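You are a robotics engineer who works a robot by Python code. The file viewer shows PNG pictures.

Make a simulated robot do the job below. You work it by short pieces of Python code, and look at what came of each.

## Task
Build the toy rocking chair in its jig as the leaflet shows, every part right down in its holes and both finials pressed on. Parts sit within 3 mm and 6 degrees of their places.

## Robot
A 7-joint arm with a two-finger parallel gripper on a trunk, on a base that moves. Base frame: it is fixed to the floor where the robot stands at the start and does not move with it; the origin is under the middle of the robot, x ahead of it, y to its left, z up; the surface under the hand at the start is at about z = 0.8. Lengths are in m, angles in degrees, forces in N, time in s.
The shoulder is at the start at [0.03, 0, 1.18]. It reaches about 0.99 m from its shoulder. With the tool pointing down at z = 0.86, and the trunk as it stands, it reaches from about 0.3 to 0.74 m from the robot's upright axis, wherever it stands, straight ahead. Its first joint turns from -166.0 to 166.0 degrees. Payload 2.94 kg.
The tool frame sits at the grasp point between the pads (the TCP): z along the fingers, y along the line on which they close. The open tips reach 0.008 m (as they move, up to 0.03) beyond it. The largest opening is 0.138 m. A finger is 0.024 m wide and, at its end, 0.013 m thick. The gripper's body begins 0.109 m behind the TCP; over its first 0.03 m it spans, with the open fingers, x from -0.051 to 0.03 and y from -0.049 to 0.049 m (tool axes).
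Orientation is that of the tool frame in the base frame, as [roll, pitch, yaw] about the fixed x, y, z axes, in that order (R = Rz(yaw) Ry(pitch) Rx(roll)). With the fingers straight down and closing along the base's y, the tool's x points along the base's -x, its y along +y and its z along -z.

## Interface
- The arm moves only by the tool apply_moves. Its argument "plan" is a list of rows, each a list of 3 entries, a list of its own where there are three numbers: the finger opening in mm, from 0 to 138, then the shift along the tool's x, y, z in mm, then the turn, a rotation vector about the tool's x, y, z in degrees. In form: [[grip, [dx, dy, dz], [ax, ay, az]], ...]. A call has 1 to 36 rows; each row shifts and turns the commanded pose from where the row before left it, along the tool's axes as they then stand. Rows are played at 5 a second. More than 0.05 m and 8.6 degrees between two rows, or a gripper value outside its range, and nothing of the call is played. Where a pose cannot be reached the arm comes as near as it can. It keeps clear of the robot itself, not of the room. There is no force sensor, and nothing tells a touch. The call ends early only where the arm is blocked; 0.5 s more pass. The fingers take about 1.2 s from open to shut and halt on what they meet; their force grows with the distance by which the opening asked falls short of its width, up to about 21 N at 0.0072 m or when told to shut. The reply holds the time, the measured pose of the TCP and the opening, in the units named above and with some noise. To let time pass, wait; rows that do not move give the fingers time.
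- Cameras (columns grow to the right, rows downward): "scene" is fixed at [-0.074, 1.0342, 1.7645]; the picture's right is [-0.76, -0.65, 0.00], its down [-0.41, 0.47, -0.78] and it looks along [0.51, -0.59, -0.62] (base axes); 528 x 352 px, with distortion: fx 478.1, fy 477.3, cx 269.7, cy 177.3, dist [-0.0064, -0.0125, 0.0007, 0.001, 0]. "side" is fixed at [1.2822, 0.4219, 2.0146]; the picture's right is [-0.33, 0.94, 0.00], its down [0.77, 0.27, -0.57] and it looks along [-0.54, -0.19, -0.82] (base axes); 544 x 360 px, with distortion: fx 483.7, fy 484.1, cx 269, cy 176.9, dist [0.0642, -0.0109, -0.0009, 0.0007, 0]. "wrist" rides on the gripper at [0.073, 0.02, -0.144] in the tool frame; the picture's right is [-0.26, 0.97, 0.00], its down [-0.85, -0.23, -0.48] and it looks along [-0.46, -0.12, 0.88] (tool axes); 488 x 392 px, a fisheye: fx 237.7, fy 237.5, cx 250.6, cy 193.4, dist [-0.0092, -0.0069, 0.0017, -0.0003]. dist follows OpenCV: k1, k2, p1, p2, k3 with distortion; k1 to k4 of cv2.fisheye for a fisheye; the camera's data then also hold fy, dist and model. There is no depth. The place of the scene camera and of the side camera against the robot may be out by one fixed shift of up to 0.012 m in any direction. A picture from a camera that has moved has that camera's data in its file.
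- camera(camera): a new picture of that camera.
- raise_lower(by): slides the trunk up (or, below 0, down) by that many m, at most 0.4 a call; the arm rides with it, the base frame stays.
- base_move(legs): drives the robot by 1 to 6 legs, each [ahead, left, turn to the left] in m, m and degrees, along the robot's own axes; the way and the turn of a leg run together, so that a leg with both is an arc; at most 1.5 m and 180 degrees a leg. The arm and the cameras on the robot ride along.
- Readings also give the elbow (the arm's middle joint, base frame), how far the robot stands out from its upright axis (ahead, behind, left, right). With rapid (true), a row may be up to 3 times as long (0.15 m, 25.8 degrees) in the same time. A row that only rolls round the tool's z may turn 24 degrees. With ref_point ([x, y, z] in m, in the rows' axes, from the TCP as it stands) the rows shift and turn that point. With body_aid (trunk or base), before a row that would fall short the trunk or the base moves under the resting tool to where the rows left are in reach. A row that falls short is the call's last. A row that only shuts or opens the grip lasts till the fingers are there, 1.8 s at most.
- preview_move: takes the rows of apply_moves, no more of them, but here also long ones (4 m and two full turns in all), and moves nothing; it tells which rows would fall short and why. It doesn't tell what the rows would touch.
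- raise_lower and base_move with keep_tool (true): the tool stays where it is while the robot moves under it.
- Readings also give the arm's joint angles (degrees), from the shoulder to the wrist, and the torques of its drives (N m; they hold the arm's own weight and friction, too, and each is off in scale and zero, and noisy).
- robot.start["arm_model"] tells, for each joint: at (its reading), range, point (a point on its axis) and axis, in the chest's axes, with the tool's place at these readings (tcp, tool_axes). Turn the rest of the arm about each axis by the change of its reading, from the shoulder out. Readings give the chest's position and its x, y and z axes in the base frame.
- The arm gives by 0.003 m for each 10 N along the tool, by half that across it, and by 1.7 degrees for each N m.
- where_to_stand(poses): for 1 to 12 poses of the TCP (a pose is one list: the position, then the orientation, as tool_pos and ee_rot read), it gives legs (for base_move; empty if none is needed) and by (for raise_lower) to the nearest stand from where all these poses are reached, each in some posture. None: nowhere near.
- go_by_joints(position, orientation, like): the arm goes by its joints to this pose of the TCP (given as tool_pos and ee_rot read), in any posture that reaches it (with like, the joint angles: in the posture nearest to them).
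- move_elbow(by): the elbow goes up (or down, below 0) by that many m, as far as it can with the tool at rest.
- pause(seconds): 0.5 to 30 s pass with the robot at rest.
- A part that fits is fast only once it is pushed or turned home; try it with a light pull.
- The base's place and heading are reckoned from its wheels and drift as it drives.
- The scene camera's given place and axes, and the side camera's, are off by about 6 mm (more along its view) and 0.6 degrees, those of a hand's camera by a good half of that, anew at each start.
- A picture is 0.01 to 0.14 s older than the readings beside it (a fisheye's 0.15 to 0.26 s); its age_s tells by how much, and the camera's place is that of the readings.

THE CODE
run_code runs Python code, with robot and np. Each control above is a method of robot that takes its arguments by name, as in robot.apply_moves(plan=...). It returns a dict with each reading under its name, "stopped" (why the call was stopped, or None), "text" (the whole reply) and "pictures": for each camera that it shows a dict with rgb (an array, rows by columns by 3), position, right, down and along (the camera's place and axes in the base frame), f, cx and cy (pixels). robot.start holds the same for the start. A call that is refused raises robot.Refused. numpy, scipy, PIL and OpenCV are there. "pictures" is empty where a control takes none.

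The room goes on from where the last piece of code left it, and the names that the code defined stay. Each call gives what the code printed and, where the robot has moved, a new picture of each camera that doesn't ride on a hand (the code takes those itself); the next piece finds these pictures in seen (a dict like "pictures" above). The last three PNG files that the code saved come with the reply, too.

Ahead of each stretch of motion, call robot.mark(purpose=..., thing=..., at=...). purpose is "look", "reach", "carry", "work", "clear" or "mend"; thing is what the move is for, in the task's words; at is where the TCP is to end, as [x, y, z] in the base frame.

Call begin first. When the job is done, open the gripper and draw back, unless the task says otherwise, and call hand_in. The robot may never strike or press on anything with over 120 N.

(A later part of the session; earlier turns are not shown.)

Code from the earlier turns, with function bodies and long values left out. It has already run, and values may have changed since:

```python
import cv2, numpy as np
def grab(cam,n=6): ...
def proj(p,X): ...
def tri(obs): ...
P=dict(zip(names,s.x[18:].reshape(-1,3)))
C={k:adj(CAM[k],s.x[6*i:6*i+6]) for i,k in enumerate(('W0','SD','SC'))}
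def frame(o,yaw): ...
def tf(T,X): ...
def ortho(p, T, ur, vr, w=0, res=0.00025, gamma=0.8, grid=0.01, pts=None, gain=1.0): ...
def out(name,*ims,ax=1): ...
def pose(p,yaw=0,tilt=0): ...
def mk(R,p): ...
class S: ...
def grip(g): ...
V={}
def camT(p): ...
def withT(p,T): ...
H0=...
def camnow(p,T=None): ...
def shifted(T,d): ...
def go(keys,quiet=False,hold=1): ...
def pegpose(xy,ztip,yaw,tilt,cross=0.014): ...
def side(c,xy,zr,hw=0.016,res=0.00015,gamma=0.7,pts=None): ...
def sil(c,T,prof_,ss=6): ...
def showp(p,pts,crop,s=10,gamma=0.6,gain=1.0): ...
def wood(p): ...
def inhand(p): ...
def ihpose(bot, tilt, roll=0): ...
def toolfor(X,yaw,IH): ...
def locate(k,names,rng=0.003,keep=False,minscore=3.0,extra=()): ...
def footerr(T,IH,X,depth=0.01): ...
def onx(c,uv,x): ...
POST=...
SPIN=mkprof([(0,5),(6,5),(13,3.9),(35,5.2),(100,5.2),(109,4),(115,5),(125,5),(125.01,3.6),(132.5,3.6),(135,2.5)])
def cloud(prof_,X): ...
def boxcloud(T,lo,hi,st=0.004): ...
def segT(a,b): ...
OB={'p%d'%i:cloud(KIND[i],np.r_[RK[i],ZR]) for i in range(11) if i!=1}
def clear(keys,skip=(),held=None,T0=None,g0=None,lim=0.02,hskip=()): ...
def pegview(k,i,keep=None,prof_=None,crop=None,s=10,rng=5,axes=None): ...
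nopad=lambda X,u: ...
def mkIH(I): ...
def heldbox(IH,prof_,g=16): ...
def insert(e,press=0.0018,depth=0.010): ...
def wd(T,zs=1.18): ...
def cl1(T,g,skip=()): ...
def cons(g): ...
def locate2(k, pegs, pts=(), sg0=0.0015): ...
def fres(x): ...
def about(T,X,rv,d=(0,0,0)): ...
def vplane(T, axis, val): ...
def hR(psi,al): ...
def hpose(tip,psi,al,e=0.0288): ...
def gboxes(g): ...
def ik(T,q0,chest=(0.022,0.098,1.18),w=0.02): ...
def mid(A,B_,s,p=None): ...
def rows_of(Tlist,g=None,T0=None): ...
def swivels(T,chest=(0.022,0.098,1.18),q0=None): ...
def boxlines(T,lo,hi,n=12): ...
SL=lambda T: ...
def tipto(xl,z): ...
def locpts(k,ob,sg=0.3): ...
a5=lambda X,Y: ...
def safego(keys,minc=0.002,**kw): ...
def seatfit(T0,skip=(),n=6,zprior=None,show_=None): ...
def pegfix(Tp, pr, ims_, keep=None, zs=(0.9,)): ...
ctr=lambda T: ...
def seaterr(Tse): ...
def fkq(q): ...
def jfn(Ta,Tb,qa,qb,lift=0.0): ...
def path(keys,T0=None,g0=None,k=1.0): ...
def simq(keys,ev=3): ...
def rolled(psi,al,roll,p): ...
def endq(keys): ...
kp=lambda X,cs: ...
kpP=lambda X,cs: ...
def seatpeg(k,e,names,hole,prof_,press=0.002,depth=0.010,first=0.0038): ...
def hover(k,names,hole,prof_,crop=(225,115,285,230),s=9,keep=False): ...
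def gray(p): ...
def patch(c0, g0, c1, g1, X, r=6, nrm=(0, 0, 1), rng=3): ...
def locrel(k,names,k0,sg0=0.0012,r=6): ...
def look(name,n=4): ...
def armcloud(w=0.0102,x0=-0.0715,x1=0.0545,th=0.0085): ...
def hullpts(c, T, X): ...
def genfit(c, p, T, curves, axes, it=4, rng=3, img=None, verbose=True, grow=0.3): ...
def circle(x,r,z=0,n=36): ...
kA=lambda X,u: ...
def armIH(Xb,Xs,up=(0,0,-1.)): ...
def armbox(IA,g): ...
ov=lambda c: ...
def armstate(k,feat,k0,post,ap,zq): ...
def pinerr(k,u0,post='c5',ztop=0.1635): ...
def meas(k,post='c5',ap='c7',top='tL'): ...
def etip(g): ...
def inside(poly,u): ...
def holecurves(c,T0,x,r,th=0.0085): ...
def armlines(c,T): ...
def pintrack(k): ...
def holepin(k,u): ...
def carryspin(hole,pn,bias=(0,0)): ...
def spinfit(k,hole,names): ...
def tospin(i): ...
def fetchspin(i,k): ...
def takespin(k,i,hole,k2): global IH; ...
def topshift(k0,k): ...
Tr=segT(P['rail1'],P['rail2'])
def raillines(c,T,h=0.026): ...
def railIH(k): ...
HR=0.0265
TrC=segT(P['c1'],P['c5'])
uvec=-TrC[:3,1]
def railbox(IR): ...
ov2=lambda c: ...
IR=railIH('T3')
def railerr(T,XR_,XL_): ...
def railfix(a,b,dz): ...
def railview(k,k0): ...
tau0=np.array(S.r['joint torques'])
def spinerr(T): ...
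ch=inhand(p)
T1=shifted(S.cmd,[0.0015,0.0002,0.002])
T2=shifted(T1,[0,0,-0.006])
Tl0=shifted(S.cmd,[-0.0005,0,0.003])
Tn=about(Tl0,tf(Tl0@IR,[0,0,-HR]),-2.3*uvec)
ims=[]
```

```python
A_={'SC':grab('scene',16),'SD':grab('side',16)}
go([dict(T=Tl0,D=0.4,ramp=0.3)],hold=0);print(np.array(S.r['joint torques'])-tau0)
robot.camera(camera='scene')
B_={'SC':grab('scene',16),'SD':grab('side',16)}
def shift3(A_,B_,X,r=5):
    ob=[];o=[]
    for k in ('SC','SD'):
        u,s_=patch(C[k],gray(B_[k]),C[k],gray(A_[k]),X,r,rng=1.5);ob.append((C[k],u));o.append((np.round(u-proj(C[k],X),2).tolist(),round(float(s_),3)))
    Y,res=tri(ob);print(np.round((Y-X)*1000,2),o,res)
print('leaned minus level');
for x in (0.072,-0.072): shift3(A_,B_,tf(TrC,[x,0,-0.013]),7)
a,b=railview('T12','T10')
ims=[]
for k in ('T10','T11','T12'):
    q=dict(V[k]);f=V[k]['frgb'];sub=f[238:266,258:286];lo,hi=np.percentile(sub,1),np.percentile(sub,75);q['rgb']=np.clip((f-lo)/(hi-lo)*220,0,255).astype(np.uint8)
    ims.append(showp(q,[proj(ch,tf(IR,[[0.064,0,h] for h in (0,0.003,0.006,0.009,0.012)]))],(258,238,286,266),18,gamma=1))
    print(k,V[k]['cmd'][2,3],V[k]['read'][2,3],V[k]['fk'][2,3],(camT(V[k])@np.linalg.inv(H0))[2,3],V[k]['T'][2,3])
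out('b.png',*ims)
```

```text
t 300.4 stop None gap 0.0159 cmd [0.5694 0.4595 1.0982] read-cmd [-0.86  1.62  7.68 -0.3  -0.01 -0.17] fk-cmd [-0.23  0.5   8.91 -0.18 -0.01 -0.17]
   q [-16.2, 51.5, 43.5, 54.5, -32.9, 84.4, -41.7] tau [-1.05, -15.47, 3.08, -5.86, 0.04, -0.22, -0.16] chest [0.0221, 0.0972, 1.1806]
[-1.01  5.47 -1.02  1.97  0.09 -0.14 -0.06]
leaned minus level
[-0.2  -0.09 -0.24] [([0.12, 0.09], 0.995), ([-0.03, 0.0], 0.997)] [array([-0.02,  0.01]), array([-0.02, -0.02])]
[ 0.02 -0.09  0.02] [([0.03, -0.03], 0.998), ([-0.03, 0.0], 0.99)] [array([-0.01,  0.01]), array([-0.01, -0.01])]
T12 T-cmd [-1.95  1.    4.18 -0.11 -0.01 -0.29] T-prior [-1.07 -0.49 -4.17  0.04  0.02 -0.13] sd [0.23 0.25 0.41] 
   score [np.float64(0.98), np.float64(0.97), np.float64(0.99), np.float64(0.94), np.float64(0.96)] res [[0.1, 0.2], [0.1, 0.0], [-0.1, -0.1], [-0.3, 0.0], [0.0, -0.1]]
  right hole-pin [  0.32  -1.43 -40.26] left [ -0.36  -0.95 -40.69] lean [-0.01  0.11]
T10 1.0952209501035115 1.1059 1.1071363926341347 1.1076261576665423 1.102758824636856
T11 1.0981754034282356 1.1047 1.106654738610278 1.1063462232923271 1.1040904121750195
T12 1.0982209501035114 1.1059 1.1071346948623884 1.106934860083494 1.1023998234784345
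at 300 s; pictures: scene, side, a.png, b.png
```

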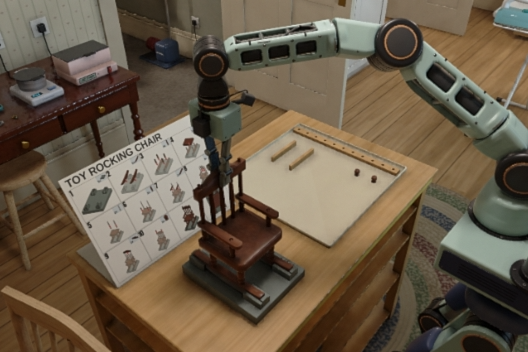

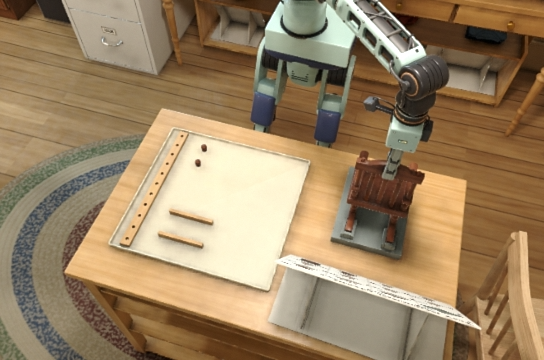

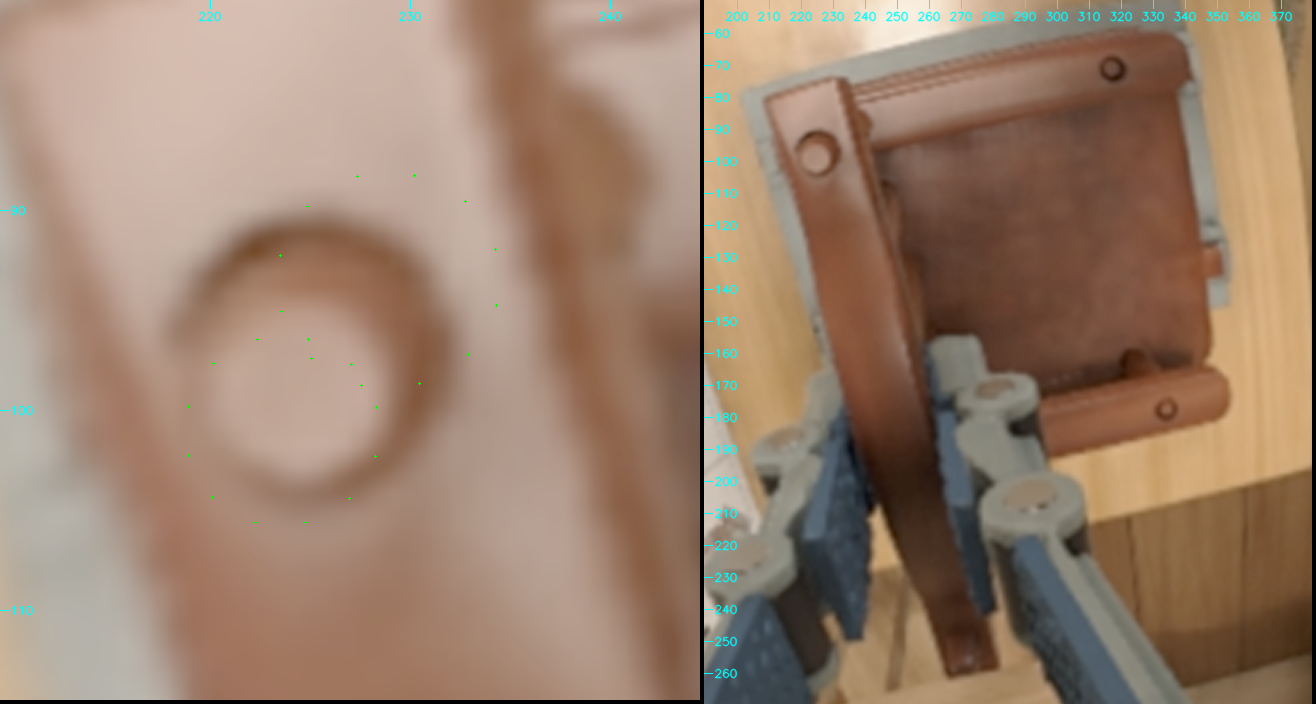

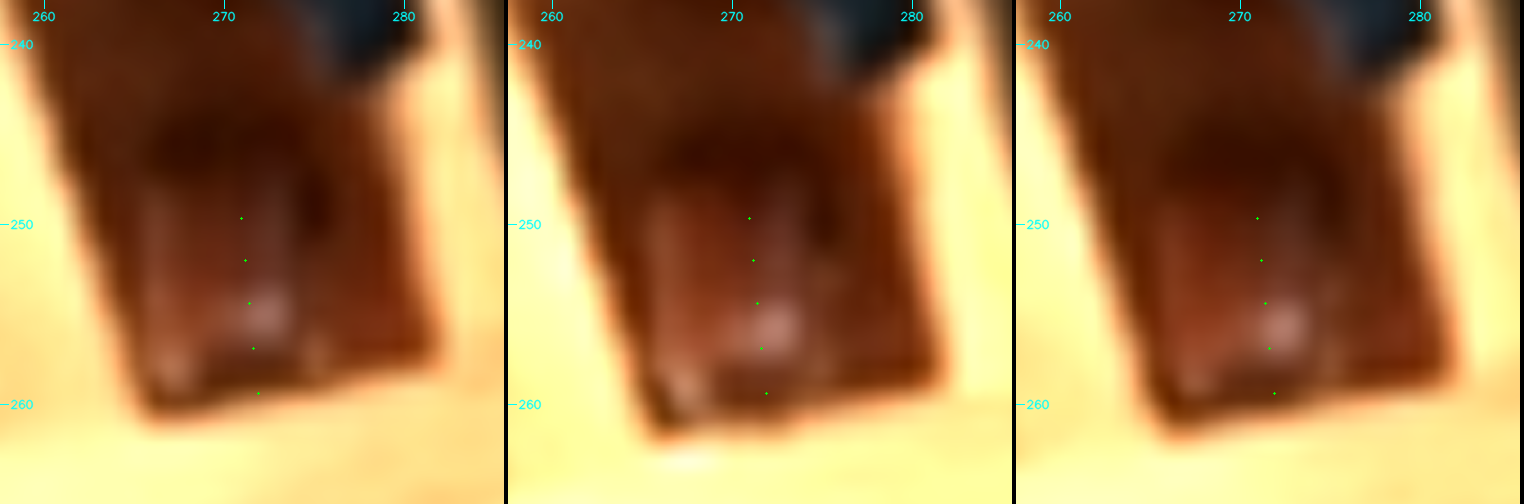

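```python
ZT=0.8054
print(P['fin1'],P['fin2'])
rows=[]
for f in ('fin1','fin2'):
    ims=[]
    for k in ('T1','T2','A5a','N9a','L1','S4','S1','W3'):
        if k not in V: continue
        c=dict(C.get(k) or camnow(V[k]));c['rgb']=V[k]['rgb'];X=np.r_[P[f][:2],ZT+0.01];u=proj(c,X);d=c['position']-X
        el=np.degrees(np.arctan2(d[2],np.hypot(*d[:2])))
        if np.hypot(u[0]-250,u[1]-193)>245 or not 0<u[1]<392: continue
        c['position']=c['position']-[0,0,ZT]
        im=side(c,P[f][:2],(-0.012,0.042),hw=0.014,res=0.00014,gamma=0.8);cv2.putText(im,'%s %d %.2f'%(k,el,np.linalg.norm(d)),(25,375),0,0.5,(255,255,0),1);ims.append(im)
    rows.append(np.concatenate(ims,1))
out('a.png',*rows,ax=0)
```

```text
[ 0.4624 -0.0888  0.8183] [ 0.522  -0.0826  0.8185]
at 300 s; pictures: a.png
```

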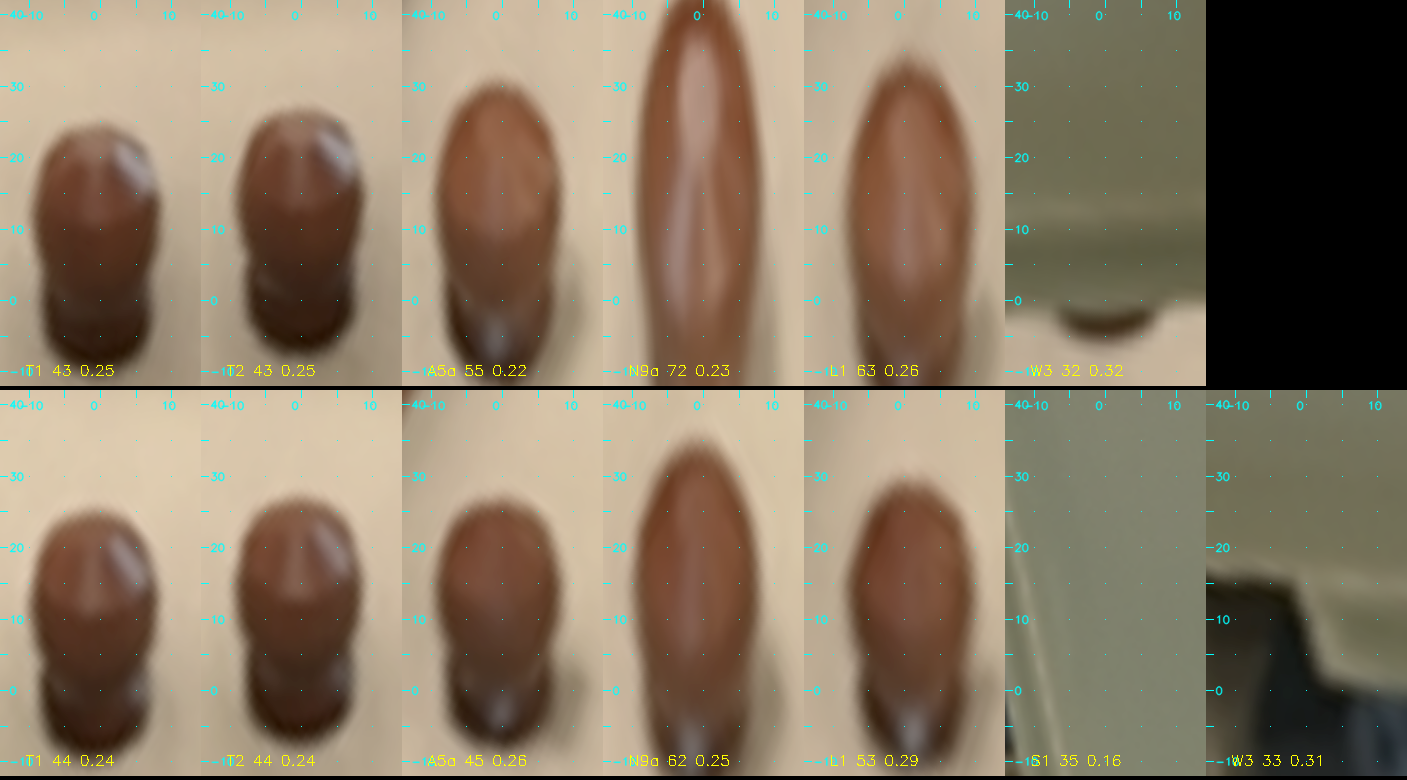

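```python
zz=np.arange(0,0.0231,0.0005);FIN=np.c_[zz,np.interp(zz*1000,[0,2,3.5,5,8,11,14,17,20,23],[7.5,7.7,6.5,6.5,7.6,8.4,8.7,8.0,6.0,3.2])/1000]
for f in ('fin1','fin2'): P[f][2]=ZT;OB[f]=cloud(FIN,P[f])
TrN=shifted(TrC,[0,0,0.002])
OB['rail']=np.r_[boxcloud(TrN,[-0.077,-0.0075,-HR],[0.077,0.0075,0]),tf(TrN,[[x,y,0.014*np.cos(x/0.048*np.pi/2)**0.8] for x in np.linspace(-0.047,0.047,30) for y in (-0.0075,0,0.0075)])]
Tv=pose([0.668,0.395,0.99],95,20);cv_=withT(V['T12'],Tv@S.H)
print(np.round(cv_['position'],3),wd(Tv),np.round(proj(cv_,np.array([P[h]+[0,0,z] for h in ('c1','c2','c3','c5') for z in (0.1,0.125,0.152,0.164)])).reshape(4,4,2)))
Tb=shifted(S.cmd,[0.002,0,0.06]);Tb2=shifted(Tb,[0.085,-0.03,-0.01])
keys=[dict(T=Tb,v=0.12,ramp=0.4),dict(T=Tb2,v=0.18,ov=0.35,ramp=0.4),dict(T=Tv,v=0.18,ov=0.45,ramp=0.5)]
b=clear(keys,T0=shifted(S.cmd,[0,0,0.006]),g0=32,lim=0.05);simq(keys)
out('a.png',showp(V['T12'],[sil(cv_,frame(P[h],0),pr)[::10] for h,pr in (('c1',POST),('c2',SPIN),('c3',SPIN),('c4',SPIN),('c5',POST))],(300,150,488,392),4))
```

```text
[0.659 0.275 1.101] 0.6596877186975395 [[[414. 231.]
  [429. 266.]
  [444. 307.]
  [450. 326.]]

 [[399. 254.]
  [410. 285.]
  [421. 319.]
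  [425. 335.]]

 [[387. 271.]
  [395. 297.]
  [404. 327.]
  [407. 341.]]

 [[369. 293.]
  [375. 314.]
  [381. 337.]
  [383. 347.]]]
12 rows; clear mm (row, box): {'postR': (37.6, 4, 5), 'sp4': (22.3, 0, 5), 'sp3': (11.2, 0, 5), 'sp2': (20.5, 0, 5), 'rail': (5.6, 2, 5), 'armR': (48.2, 10, 6)} 
0 [-16.  51.  44.  55. -33.  83. -42.] [0.569 0.459 1.102]
3 [-18.  52.  44.  45. -33.  92. -45.] [0.577 0.458 1.155]
6 [-24.  67.  40.  11. -37. 103. -60.] [0.654 0.428 1.137]
9 [-31.  88.  44. -26. -33. 108. -78.] [0.664 0.407 1.044]
12 [-30.  96.  47. -34. -29. 106. -84.] [0.668 0.395 0.99 ]
at 300 s; pictures: a.png
```

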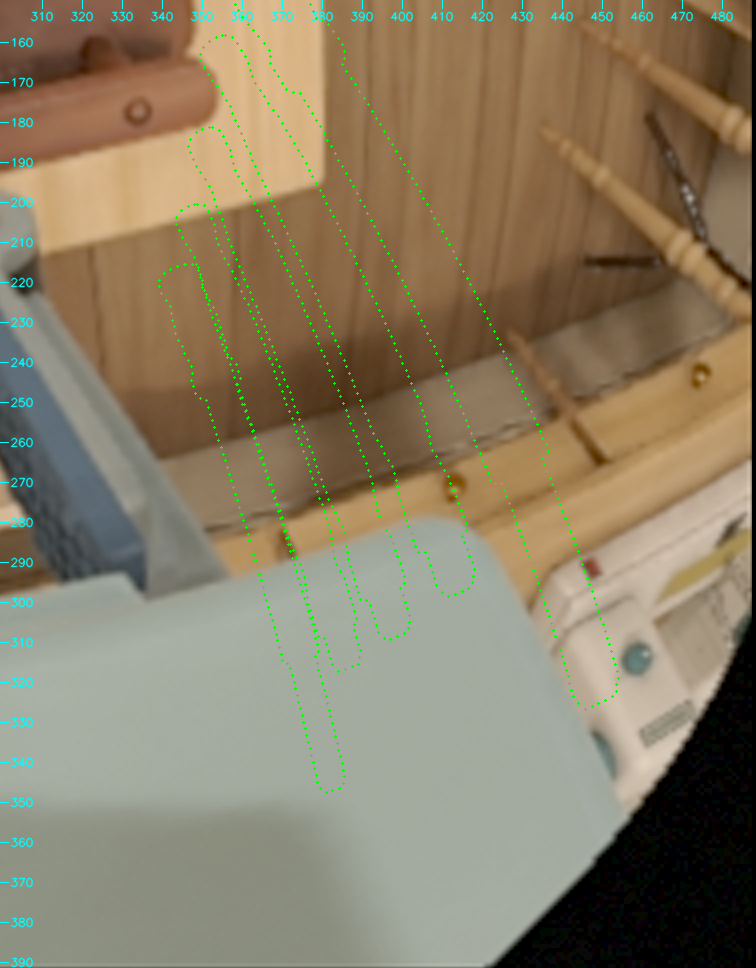

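```python
import inspect
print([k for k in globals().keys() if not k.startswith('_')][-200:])
look('now')
print(type(V), list(V.keys())[-5:], type(C), list(C.keys())[-8:])
print(OB['rail'],OB['fin1'],OB['postL'])
```

```text
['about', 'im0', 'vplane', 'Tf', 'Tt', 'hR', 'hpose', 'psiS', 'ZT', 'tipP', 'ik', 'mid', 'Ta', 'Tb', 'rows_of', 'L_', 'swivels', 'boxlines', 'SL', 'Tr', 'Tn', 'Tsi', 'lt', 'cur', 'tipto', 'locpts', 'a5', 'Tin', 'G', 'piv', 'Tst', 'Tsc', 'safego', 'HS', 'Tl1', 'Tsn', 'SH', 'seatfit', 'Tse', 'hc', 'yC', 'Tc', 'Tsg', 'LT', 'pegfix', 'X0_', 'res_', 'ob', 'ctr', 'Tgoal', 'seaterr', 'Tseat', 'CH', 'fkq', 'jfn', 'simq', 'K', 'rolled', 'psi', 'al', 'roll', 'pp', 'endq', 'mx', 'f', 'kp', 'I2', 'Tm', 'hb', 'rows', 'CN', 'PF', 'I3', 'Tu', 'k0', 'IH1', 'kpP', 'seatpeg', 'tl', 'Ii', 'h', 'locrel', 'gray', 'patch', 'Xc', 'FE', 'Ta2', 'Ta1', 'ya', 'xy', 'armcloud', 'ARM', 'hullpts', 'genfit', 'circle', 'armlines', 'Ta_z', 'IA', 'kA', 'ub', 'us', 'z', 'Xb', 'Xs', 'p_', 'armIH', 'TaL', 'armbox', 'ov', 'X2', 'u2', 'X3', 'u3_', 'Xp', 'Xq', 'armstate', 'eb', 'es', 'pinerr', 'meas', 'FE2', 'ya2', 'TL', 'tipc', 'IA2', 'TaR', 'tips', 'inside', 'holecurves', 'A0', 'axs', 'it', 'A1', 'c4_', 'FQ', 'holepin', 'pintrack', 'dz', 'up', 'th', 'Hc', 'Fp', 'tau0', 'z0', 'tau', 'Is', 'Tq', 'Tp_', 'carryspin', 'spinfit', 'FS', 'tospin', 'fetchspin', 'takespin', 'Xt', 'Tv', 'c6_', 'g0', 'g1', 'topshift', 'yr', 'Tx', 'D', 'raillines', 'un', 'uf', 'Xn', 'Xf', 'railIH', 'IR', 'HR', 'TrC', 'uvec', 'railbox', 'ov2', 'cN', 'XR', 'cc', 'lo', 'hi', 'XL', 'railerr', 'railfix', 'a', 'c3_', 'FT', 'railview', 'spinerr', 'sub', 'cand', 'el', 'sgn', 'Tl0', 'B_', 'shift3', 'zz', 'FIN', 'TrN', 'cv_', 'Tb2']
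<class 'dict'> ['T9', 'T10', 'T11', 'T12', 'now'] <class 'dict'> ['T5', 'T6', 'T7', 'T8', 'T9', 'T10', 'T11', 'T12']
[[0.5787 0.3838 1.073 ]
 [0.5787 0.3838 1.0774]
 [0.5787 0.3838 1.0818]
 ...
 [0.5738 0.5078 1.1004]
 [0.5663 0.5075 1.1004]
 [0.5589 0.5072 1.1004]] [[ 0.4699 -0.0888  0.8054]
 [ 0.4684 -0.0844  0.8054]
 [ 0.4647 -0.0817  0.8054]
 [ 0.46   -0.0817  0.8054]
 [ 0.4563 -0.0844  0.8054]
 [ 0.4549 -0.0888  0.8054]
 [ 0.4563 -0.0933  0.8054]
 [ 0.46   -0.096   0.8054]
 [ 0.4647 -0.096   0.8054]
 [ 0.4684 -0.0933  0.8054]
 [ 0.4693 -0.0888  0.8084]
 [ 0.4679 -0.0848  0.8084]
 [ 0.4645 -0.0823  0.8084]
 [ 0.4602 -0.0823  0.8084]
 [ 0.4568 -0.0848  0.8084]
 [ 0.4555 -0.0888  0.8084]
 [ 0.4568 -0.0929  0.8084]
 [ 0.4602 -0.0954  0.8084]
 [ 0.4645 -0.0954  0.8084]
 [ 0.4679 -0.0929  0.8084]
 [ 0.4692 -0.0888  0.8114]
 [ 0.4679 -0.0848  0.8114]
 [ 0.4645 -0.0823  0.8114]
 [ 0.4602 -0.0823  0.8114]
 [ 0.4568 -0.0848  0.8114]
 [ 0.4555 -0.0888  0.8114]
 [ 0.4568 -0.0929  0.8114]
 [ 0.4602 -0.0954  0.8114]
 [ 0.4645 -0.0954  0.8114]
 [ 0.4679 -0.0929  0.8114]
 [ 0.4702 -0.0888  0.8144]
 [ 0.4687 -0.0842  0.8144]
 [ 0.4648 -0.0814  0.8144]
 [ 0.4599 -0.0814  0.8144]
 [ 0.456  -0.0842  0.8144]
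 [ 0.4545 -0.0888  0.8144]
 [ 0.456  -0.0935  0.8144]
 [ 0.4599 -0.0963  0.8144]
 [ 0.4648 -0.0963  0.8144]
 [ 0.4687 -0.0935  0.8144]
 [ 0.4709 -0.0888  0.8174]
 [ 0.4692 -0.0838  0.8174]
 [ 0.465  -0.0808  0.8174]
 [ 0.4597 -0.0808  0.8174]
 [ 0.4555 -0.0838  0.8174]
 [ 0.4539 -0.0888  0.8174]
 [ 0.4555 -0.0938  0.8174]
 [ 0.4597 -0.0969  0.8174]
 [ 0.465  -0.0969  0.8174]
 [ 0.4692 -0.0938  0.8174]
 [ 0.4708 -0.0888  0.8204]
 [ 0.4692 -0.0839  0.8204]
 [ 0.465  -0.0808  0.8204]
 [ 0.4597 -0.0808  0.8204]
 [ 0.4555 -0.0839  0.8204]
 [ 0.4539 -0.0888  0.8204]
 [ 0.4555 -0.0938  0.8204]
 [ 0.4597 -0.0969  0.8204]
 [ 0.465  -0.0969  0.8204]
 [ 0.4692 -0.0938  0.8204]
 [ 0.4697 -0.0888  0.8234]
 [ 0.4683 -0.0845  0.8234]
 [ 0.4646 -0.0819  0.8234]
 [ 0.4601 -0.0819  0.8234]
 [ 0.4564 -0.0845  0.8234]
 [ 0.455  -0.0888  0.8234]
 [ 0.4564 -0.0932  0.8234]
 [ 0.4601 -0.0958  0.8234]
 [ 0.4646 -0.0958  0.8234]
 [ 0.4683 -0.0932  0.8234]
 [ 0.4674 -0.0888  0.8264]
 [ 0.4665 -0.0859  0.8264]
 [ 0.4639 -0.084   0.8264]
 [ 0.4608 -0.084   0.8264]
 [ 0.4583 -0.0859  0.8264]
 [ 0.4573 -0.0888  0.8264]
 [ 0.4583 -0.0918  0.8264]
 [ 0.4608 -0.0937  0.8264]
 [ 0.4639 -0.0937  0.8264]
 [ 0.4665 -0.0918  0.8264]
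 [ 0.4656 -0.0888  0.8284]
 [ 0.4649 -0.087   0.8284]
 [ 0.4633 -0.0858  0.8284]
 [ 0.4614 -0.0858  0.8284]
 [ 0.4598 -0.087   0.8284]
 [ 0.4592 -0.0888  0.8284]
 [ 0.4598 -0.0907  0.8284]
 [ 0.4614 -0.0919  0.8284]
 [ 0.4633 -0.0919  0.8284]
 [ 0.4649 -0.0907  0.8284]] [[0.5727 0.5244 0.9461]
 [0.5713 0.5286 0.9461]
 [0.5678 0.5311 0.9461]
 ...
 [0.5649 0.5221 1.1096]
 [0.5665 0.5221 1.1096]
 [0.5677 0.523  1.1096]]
at 300 s; pictures: none, as the robot has not moved
```

```python
print(type(V['now']), V['now'].keys() if hasattr(V['now'],'keys') else None)
from PIL import Image
sc=grab('scene',6); sd=grab('side',6)
print(type(sc), sc.keys())
Image.fromarray(np.clip(sc['rgb'],0,255).astype(np.uint8)).resize((1584,1056),Image.BICUBIC).save('a.png')
Image.fromarray(np.clip(sd['rgb'],0,255).astype(np.uint8)).resize((1632,1080),Image.BICUBIC).save('b.png')
Image.fromarray(np.clip(V['now']['rgb'],0,255).astype(np.uint8)).resize((1464,1176),Image.BICUBIC).save('c.png')
```

```text
<class 'dict'> dict_keys(['position', 'right', 'down', 'along', 'f', 'cx', 'cy', 'fy', 'dist', 'model', 'age_s', 'rgb', 'frgb', 'cmd', 'read', 'fk', 'gap'])
<class 'dict'> dict_keys(['position', 'right', 'down', 'along', 'f', 'cx', 'cy', 'fy', 'dist', 'model', 'age_s', 'rgb', 'frgb', 'all'])
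at 300 s; pictures: a.png, b.png, c.png
```

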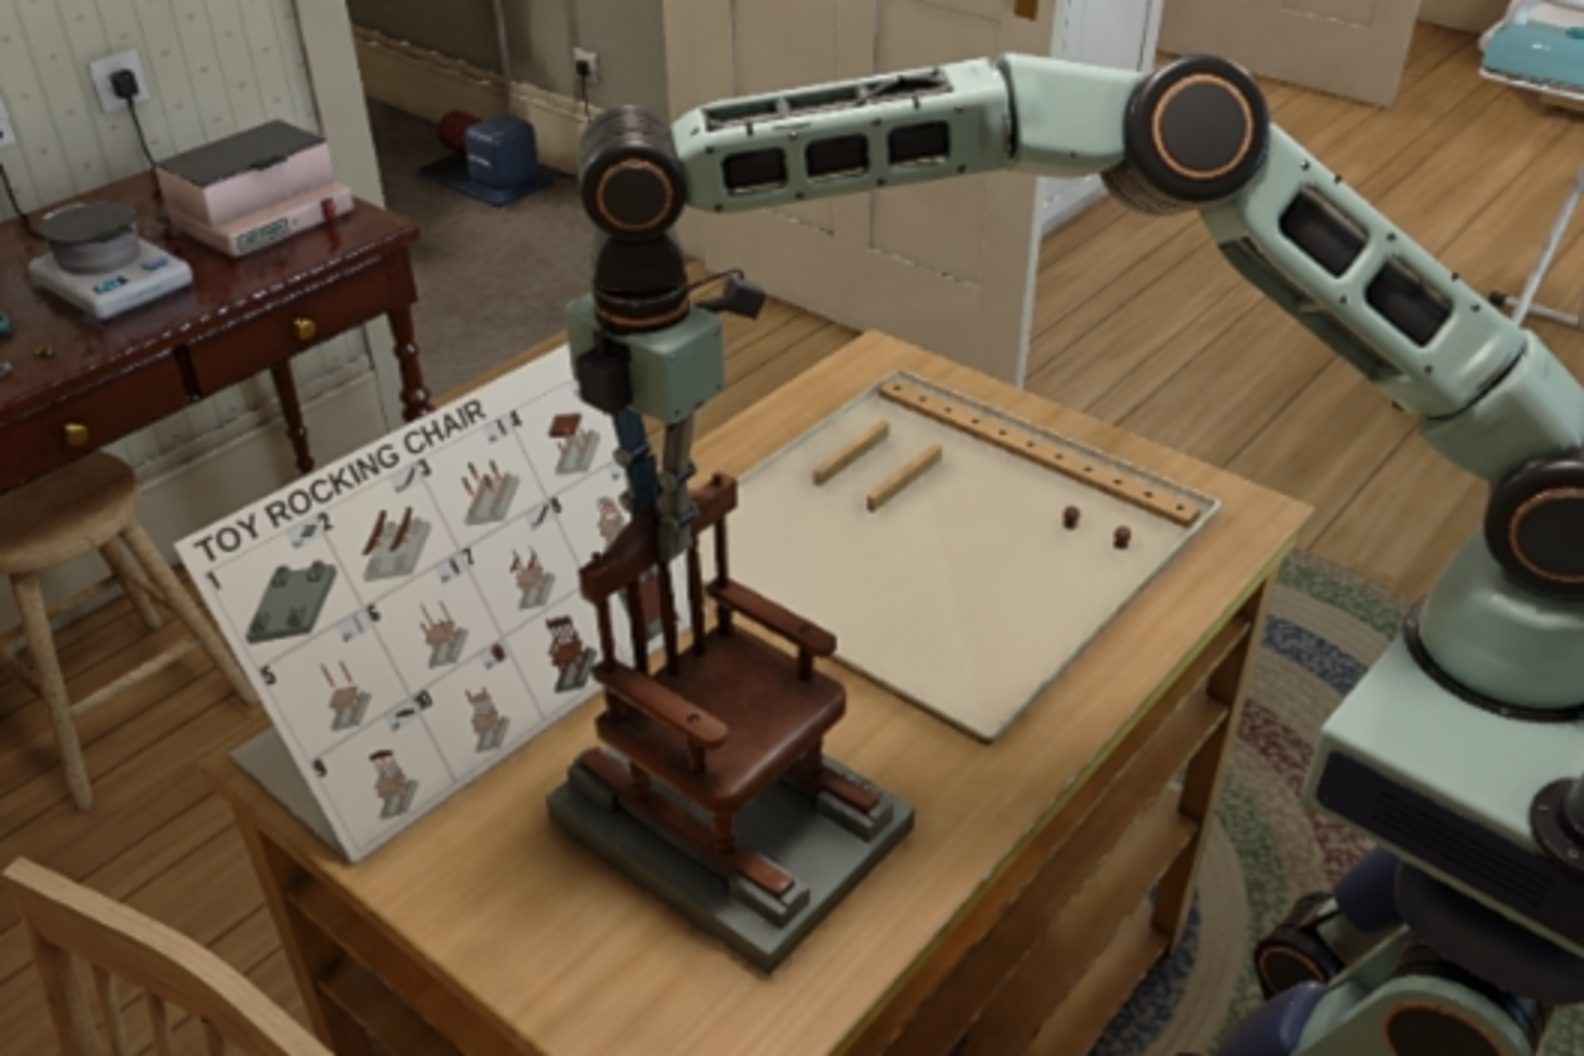

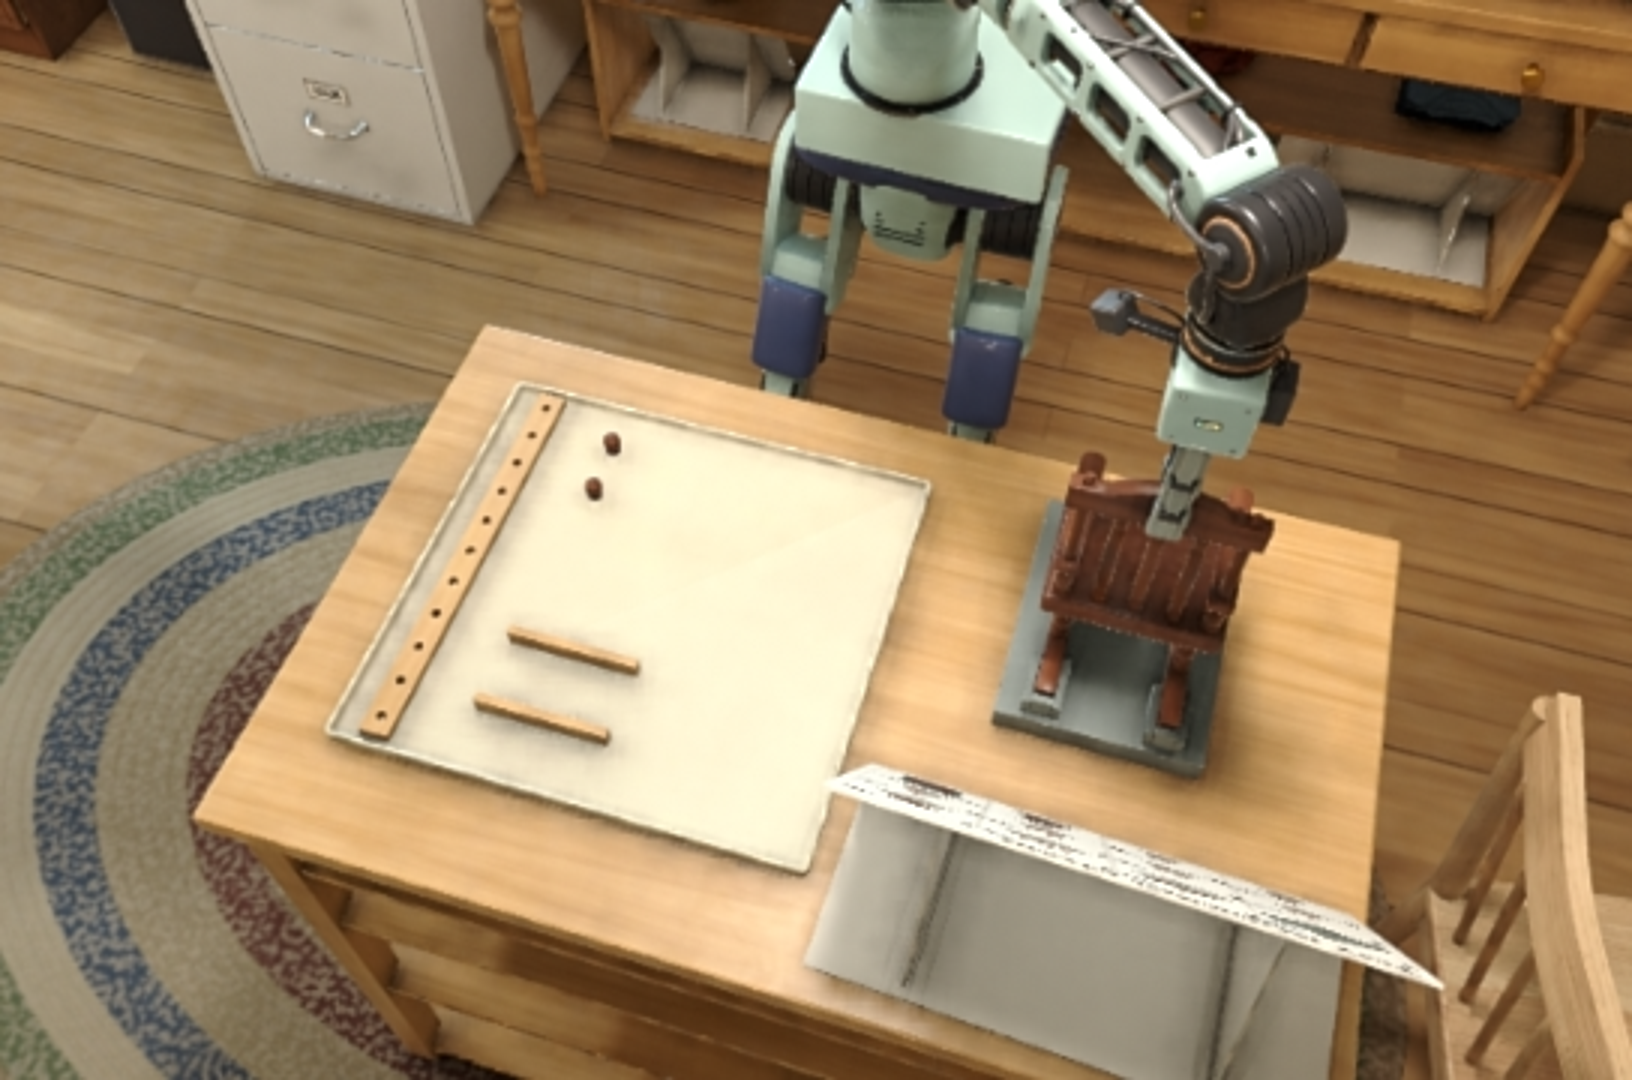

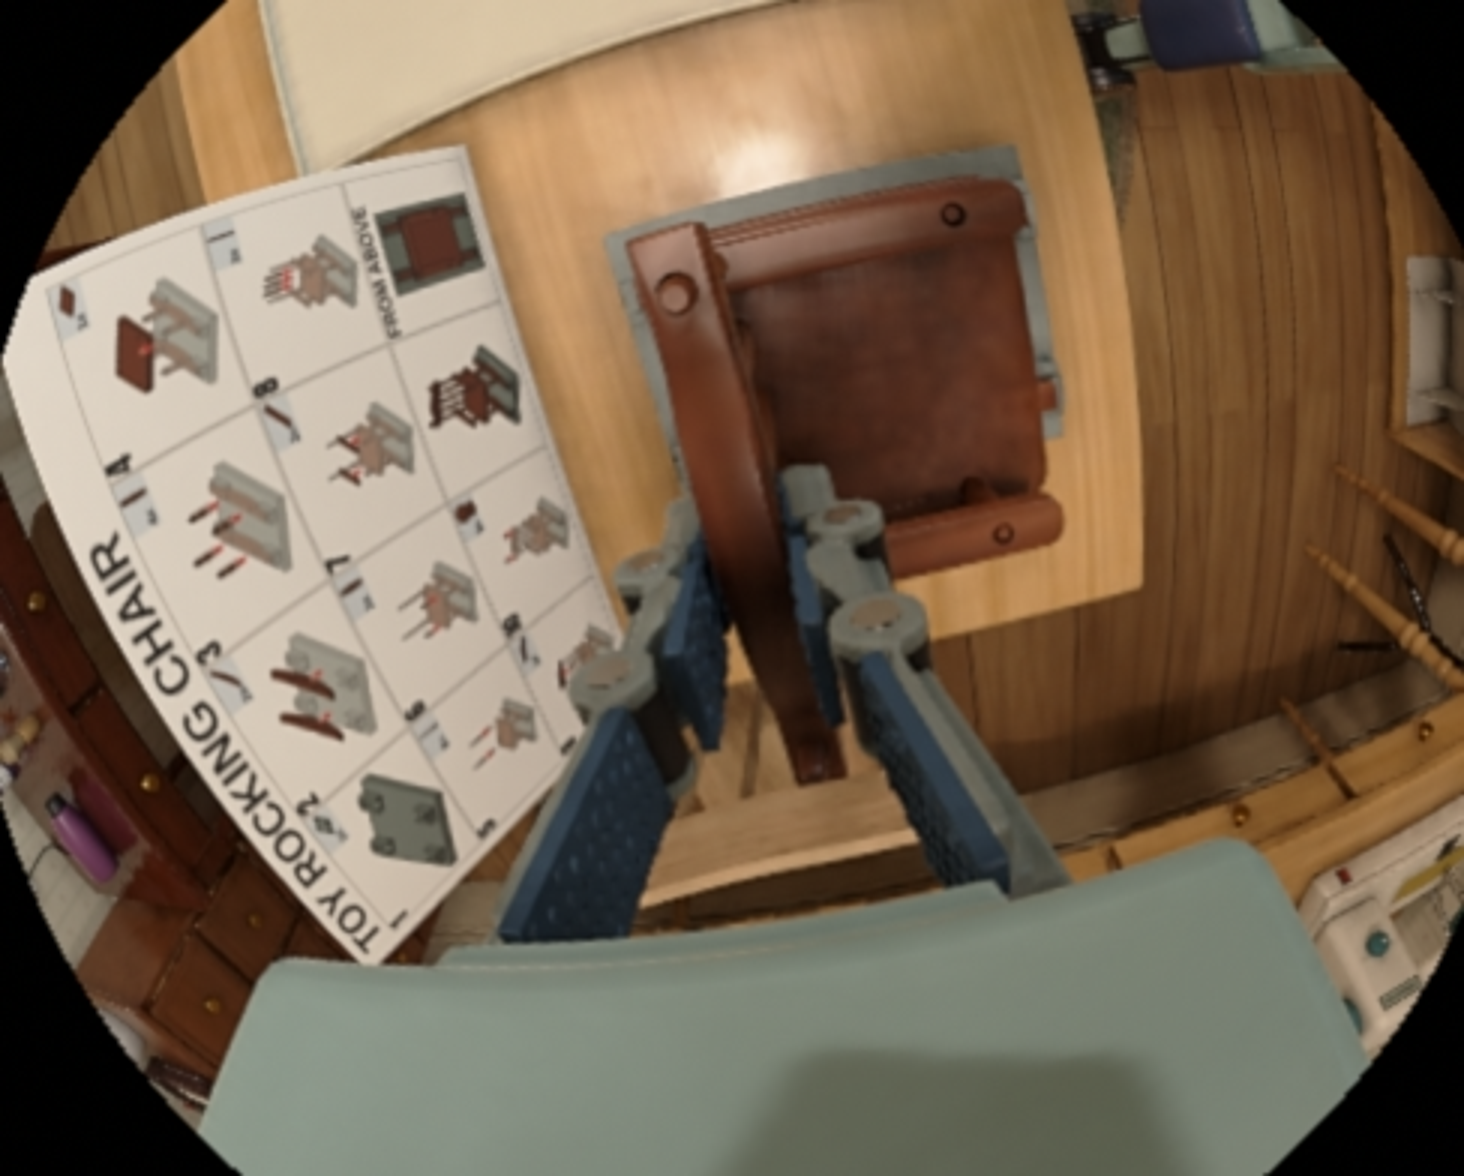

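```python
import dis,io,contextlib
c=path.__code__; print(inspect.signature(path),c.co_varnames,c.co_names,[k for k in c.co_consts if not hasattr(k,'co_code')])
YF=92; TF=8
def finpose(xy,zbase,yaw=YF,tilt=TF,tip=0.0065):
    return pegpose(xy,zbase+tip,yaw,tilt,cross=0.014-tip)
Tg=finpose(P['fin2'][:2],ZT)
print(np.round(Tg,4))
for nm in ['tL','tR']:
    for tl in [0,4,8,12]:
        T=finpose(P[nm][:2],1.0995,YF,tl)
        print(nm,tl,round(wd(T),4),round(wd(shifted(T,(0,0,0.045))),4), np.round(T[:3,3],4))
print(wd(Tg))
T0=S.cmd.copy()
Trel=shifted(T0,(0,0,0.0075))
Tu=shifted(Trel,(0,0,0.052))
print(wd(Tu))
Th=shifted(Tg,(0,0,0.032))
Tm=pose([0.535,-0.02,0.99],YF,TF)
keys=[dict(T=Tu,v=0.12,ramp=0.35),dict(T=shifted(Th,(0,0,0.0)),g=28,D=2.6,ramp=0.9,ov=0.3)]
rows,Ts=path(keys,Trel,32) if len(inspect.signature(path).parameters)>=3 else path(keys)
for r_,T in zip(rows,Ts): print(round(r_[0],1),np.round(T[:3,3],4),round(wd(T),3))
```

```text
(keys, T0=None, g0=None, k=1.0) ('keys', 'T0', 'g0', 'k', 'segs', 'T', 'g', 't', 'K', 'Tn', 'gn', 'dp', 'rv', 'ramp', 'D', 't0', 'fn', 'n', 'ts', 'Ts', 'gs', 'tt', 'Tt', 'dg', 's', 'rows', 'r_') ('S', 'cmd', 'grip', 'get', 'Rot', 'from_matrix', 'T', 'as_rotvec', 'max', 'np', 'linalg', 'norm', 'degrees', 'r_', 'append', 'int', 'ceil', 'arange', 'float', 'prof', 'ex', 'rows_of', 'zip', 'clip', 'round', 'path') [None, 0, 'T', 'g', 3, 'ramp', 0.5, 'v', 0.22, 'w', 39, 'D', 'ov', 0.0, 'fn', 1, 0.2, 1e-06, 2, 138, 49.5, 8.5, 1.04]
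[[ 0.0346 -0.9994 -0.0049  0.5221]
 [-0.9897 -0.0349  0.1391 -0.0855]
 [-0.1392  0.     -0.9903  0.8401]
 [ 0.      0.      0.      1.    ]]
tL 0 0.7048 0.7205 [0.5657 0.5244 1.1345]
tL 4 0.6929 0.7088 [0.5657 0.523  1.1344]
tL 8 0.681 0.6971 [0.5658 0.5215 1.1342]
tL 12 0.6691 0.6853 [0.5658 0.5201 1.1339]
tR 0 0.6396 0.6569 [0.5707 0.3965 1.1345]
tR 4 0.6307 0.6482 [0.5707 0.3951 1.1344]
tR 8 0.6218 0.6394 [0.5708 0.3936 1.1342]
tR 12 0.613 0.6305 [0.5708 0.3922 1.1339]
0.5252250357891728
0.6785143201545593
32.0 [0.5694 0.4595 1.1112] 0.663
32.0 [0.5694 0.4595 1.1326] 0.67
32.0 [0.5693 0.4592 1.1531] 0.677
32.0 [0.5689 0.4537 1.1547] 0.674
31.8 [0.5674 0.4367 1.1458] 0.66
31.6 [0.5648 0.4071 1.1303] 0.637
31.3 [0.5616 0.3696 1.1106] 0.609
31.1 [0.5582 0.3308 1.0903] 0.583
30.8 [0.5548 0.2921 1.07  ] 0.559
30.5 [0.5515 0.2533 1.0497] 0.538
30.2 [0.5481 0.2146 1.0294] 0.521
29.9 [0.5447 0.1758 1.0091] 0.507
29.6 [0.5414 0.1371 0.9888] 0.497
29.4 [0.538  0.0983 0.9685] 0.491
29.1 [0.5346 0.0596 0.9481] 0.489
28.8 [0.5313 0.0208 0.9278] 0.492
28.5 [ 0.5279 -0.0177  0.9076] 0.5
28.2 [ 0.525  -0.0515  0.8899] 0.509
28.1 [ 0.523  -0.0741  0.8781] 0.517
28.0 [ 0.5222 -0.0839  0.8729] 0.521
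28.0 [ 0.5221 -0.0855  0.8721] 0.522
at 300 s; pictures: none, as the robot has not moved
```

```python
Th=shifted(Tg,(0,0,0.026))
Tx=pose([0.560,0.30,1.155],YF,2)
Tx2=shifted(Th,(0,0,0.03))
keys=[dict(T=Tu,v=0.12,ramp=0.35),dict(T=Tx,v=0.22,ov=0.3,ramp=0.5),dict(T=Tx2,g=30,v=0.23,ov=0.5,ramp=0.6),dict(T=Th,v=0.06,ov=0.4,ramp=0.4)]
b=clear(keys,T0=Trel,g0=32,lim=0.04)
rows,Ts=path(keys,Trel,32)
for r_,T in zip(rows,Ts): print(round(r_[0],1),np.round(T[:3,3],4),round(wd(T),3))
print(b)
```

```text
22 rows; clear mm (row, box): {'sp4': (22.7, 0, 5), 'sp3': (12.0, 0, 5), 'sp2': (21.0, 0, 5), 'rail': (7.3, 0, 5), 'postR': (19.9, 5, 13), 'fin2': (14.4, 21, 13), 'fin1': (27.6, 21, 5), 'table': (29.6, 21, 5)} 
32.0 [0.5694 0.4595 1.111 ] 0.663
32.0 [0.5694 0.4595 1.132 ] 0.669
32.0 [0.5693 0.4586 1.1528] 0.676
32.0 [0.5684 0.4425 1.1574] 0.668
32.0 [0.5661 0.4042 1.1568] 0.646
32.0 [0.5636 0.3609 1.156 ] 0.624
32.0 [0.561  0.3189 1.154 ] 0.604
31.9 [0.5583 0.2838 1.1431] 0.585
31.7 [0.5551 0.2498 1.1213] 0.564
31.5 [0.5514 0.2123 1.0961] 0.543
31.4 [0.5477 0.1748 1.0709] 0.525
31.2 [0.544  0.1373 1.0457] 0.511
31.0 [0.5403 0.0998 1.0205] 0.502
30.8 [0.5366 0.0623 0.9954] 0.497
30.6 [0.5329 0.0248 0.9702] 0.496
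30.4 [ 0.5292 -0.0127  0.945 ] 0.5
30.2 [ 0.5256 -0.0496  0.9202] 0.509
30.1 [ 0.523  -0.0762  0.9019] 0.517
30.0 [ 0.5221 -0.0851  0.8896] 0.521
30.0 [ 0.5221 -0.0855  0.8778] 0.522
30.0 [ 0.5221 -0.0855  0.8682] 0.522
30.0 [ 0.5221 -0.0855  0.8661] 0.522
{'sp4': (np.float64(0.022720204622837394), 0, 5), 'sp3': (np.float64(0.012032200567913515), 0, 5), 'sp2': (np.float64(0.021017126778981585), 0, 5), 'rail': (np.float64(0.007347148773754739), 0, 5), 'postR': (np.float64(0.019857433995685146), 5, 13), 'fin2': (np.float64(0.014443533827579824), 21, 13), 'fin1': (np.float64(0.027620214146146165), 21, 5), 'table': (np.float64(0.02964759059188724), 21, 5)}
at 300 s; pictures: none, as the robot has not moved
```

```python
robot.mark(purpose='clear',thing='top rail',at=[float(x) for x in Tu[:3,3]])
go([dict(T=Trel,v=0.04,ramp=0.2)],quiet=True,hold=0)
grip(32)
A_sc=grab('scene',4)
robot.mark(purpose='reach',thing='finial',at=[float(x) for x in Tg[:3,3]])
safego(keys,minc=0.004)
look('F0')
p=V['F0']; c=C.get('F0')
print(c is None)
cc_=camnow(p)
print(proj(cc_,P['fin2']),proj(cc_,P['fin1']))
Image.fromarray(np.clip(p['rgb'],0,255).astype(np.uint8)).resize((1464,1176),Image.BICUBIC).save('a.png')
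```

```text
t 301.7 stop None gap 0.0315 cmd [0.5694 0.4595 1.1057] read-cmd [-1.26  0.72  3.08 -0.2   0.09 -0.17] fk-cmd [-0.75  0.76  1.61 -0.1   0.13 -0.12]
   q [-16.1, 51.3, 43.6, 54.5, -32.7, 84.6, -41.8] tau [-0.52, -20.43, 3.76, -7.73, -0.16, -0.02, -0.13] chest [0.0225, 0.0978, 1.1789]
22 rows; clear mm (row, box): {'sp3': (12.0, 0, 5), 'rail': (7.3, 0, 5), 'postR': (19.9, 5, 13), 'fin2': (14.4, 21, 13)} every row is in reach
t 306.5 stop None gap 0.0306 cmd [ 0.5221 -0.0855  0.8661] read-cmd [-1.45  2.08  1.28 -0.21  0.29  0.04] fk-cmd [-1.71  1.59  1.05 -0.14  0.25 -0.  ]
   q [52.3, 54.4, 38.3, 97.3, -34.3, 45.0, -91.9] tau [-0.7, -17.78, 4.86, -5.59, -0.01, -0.13, -0.08] chest [0.0225, 0.0978, 1.1793]
True
[247.6507 151.7863] [310.4543 132.7641]
at 307 s; pictures: scene, side, a.png
```

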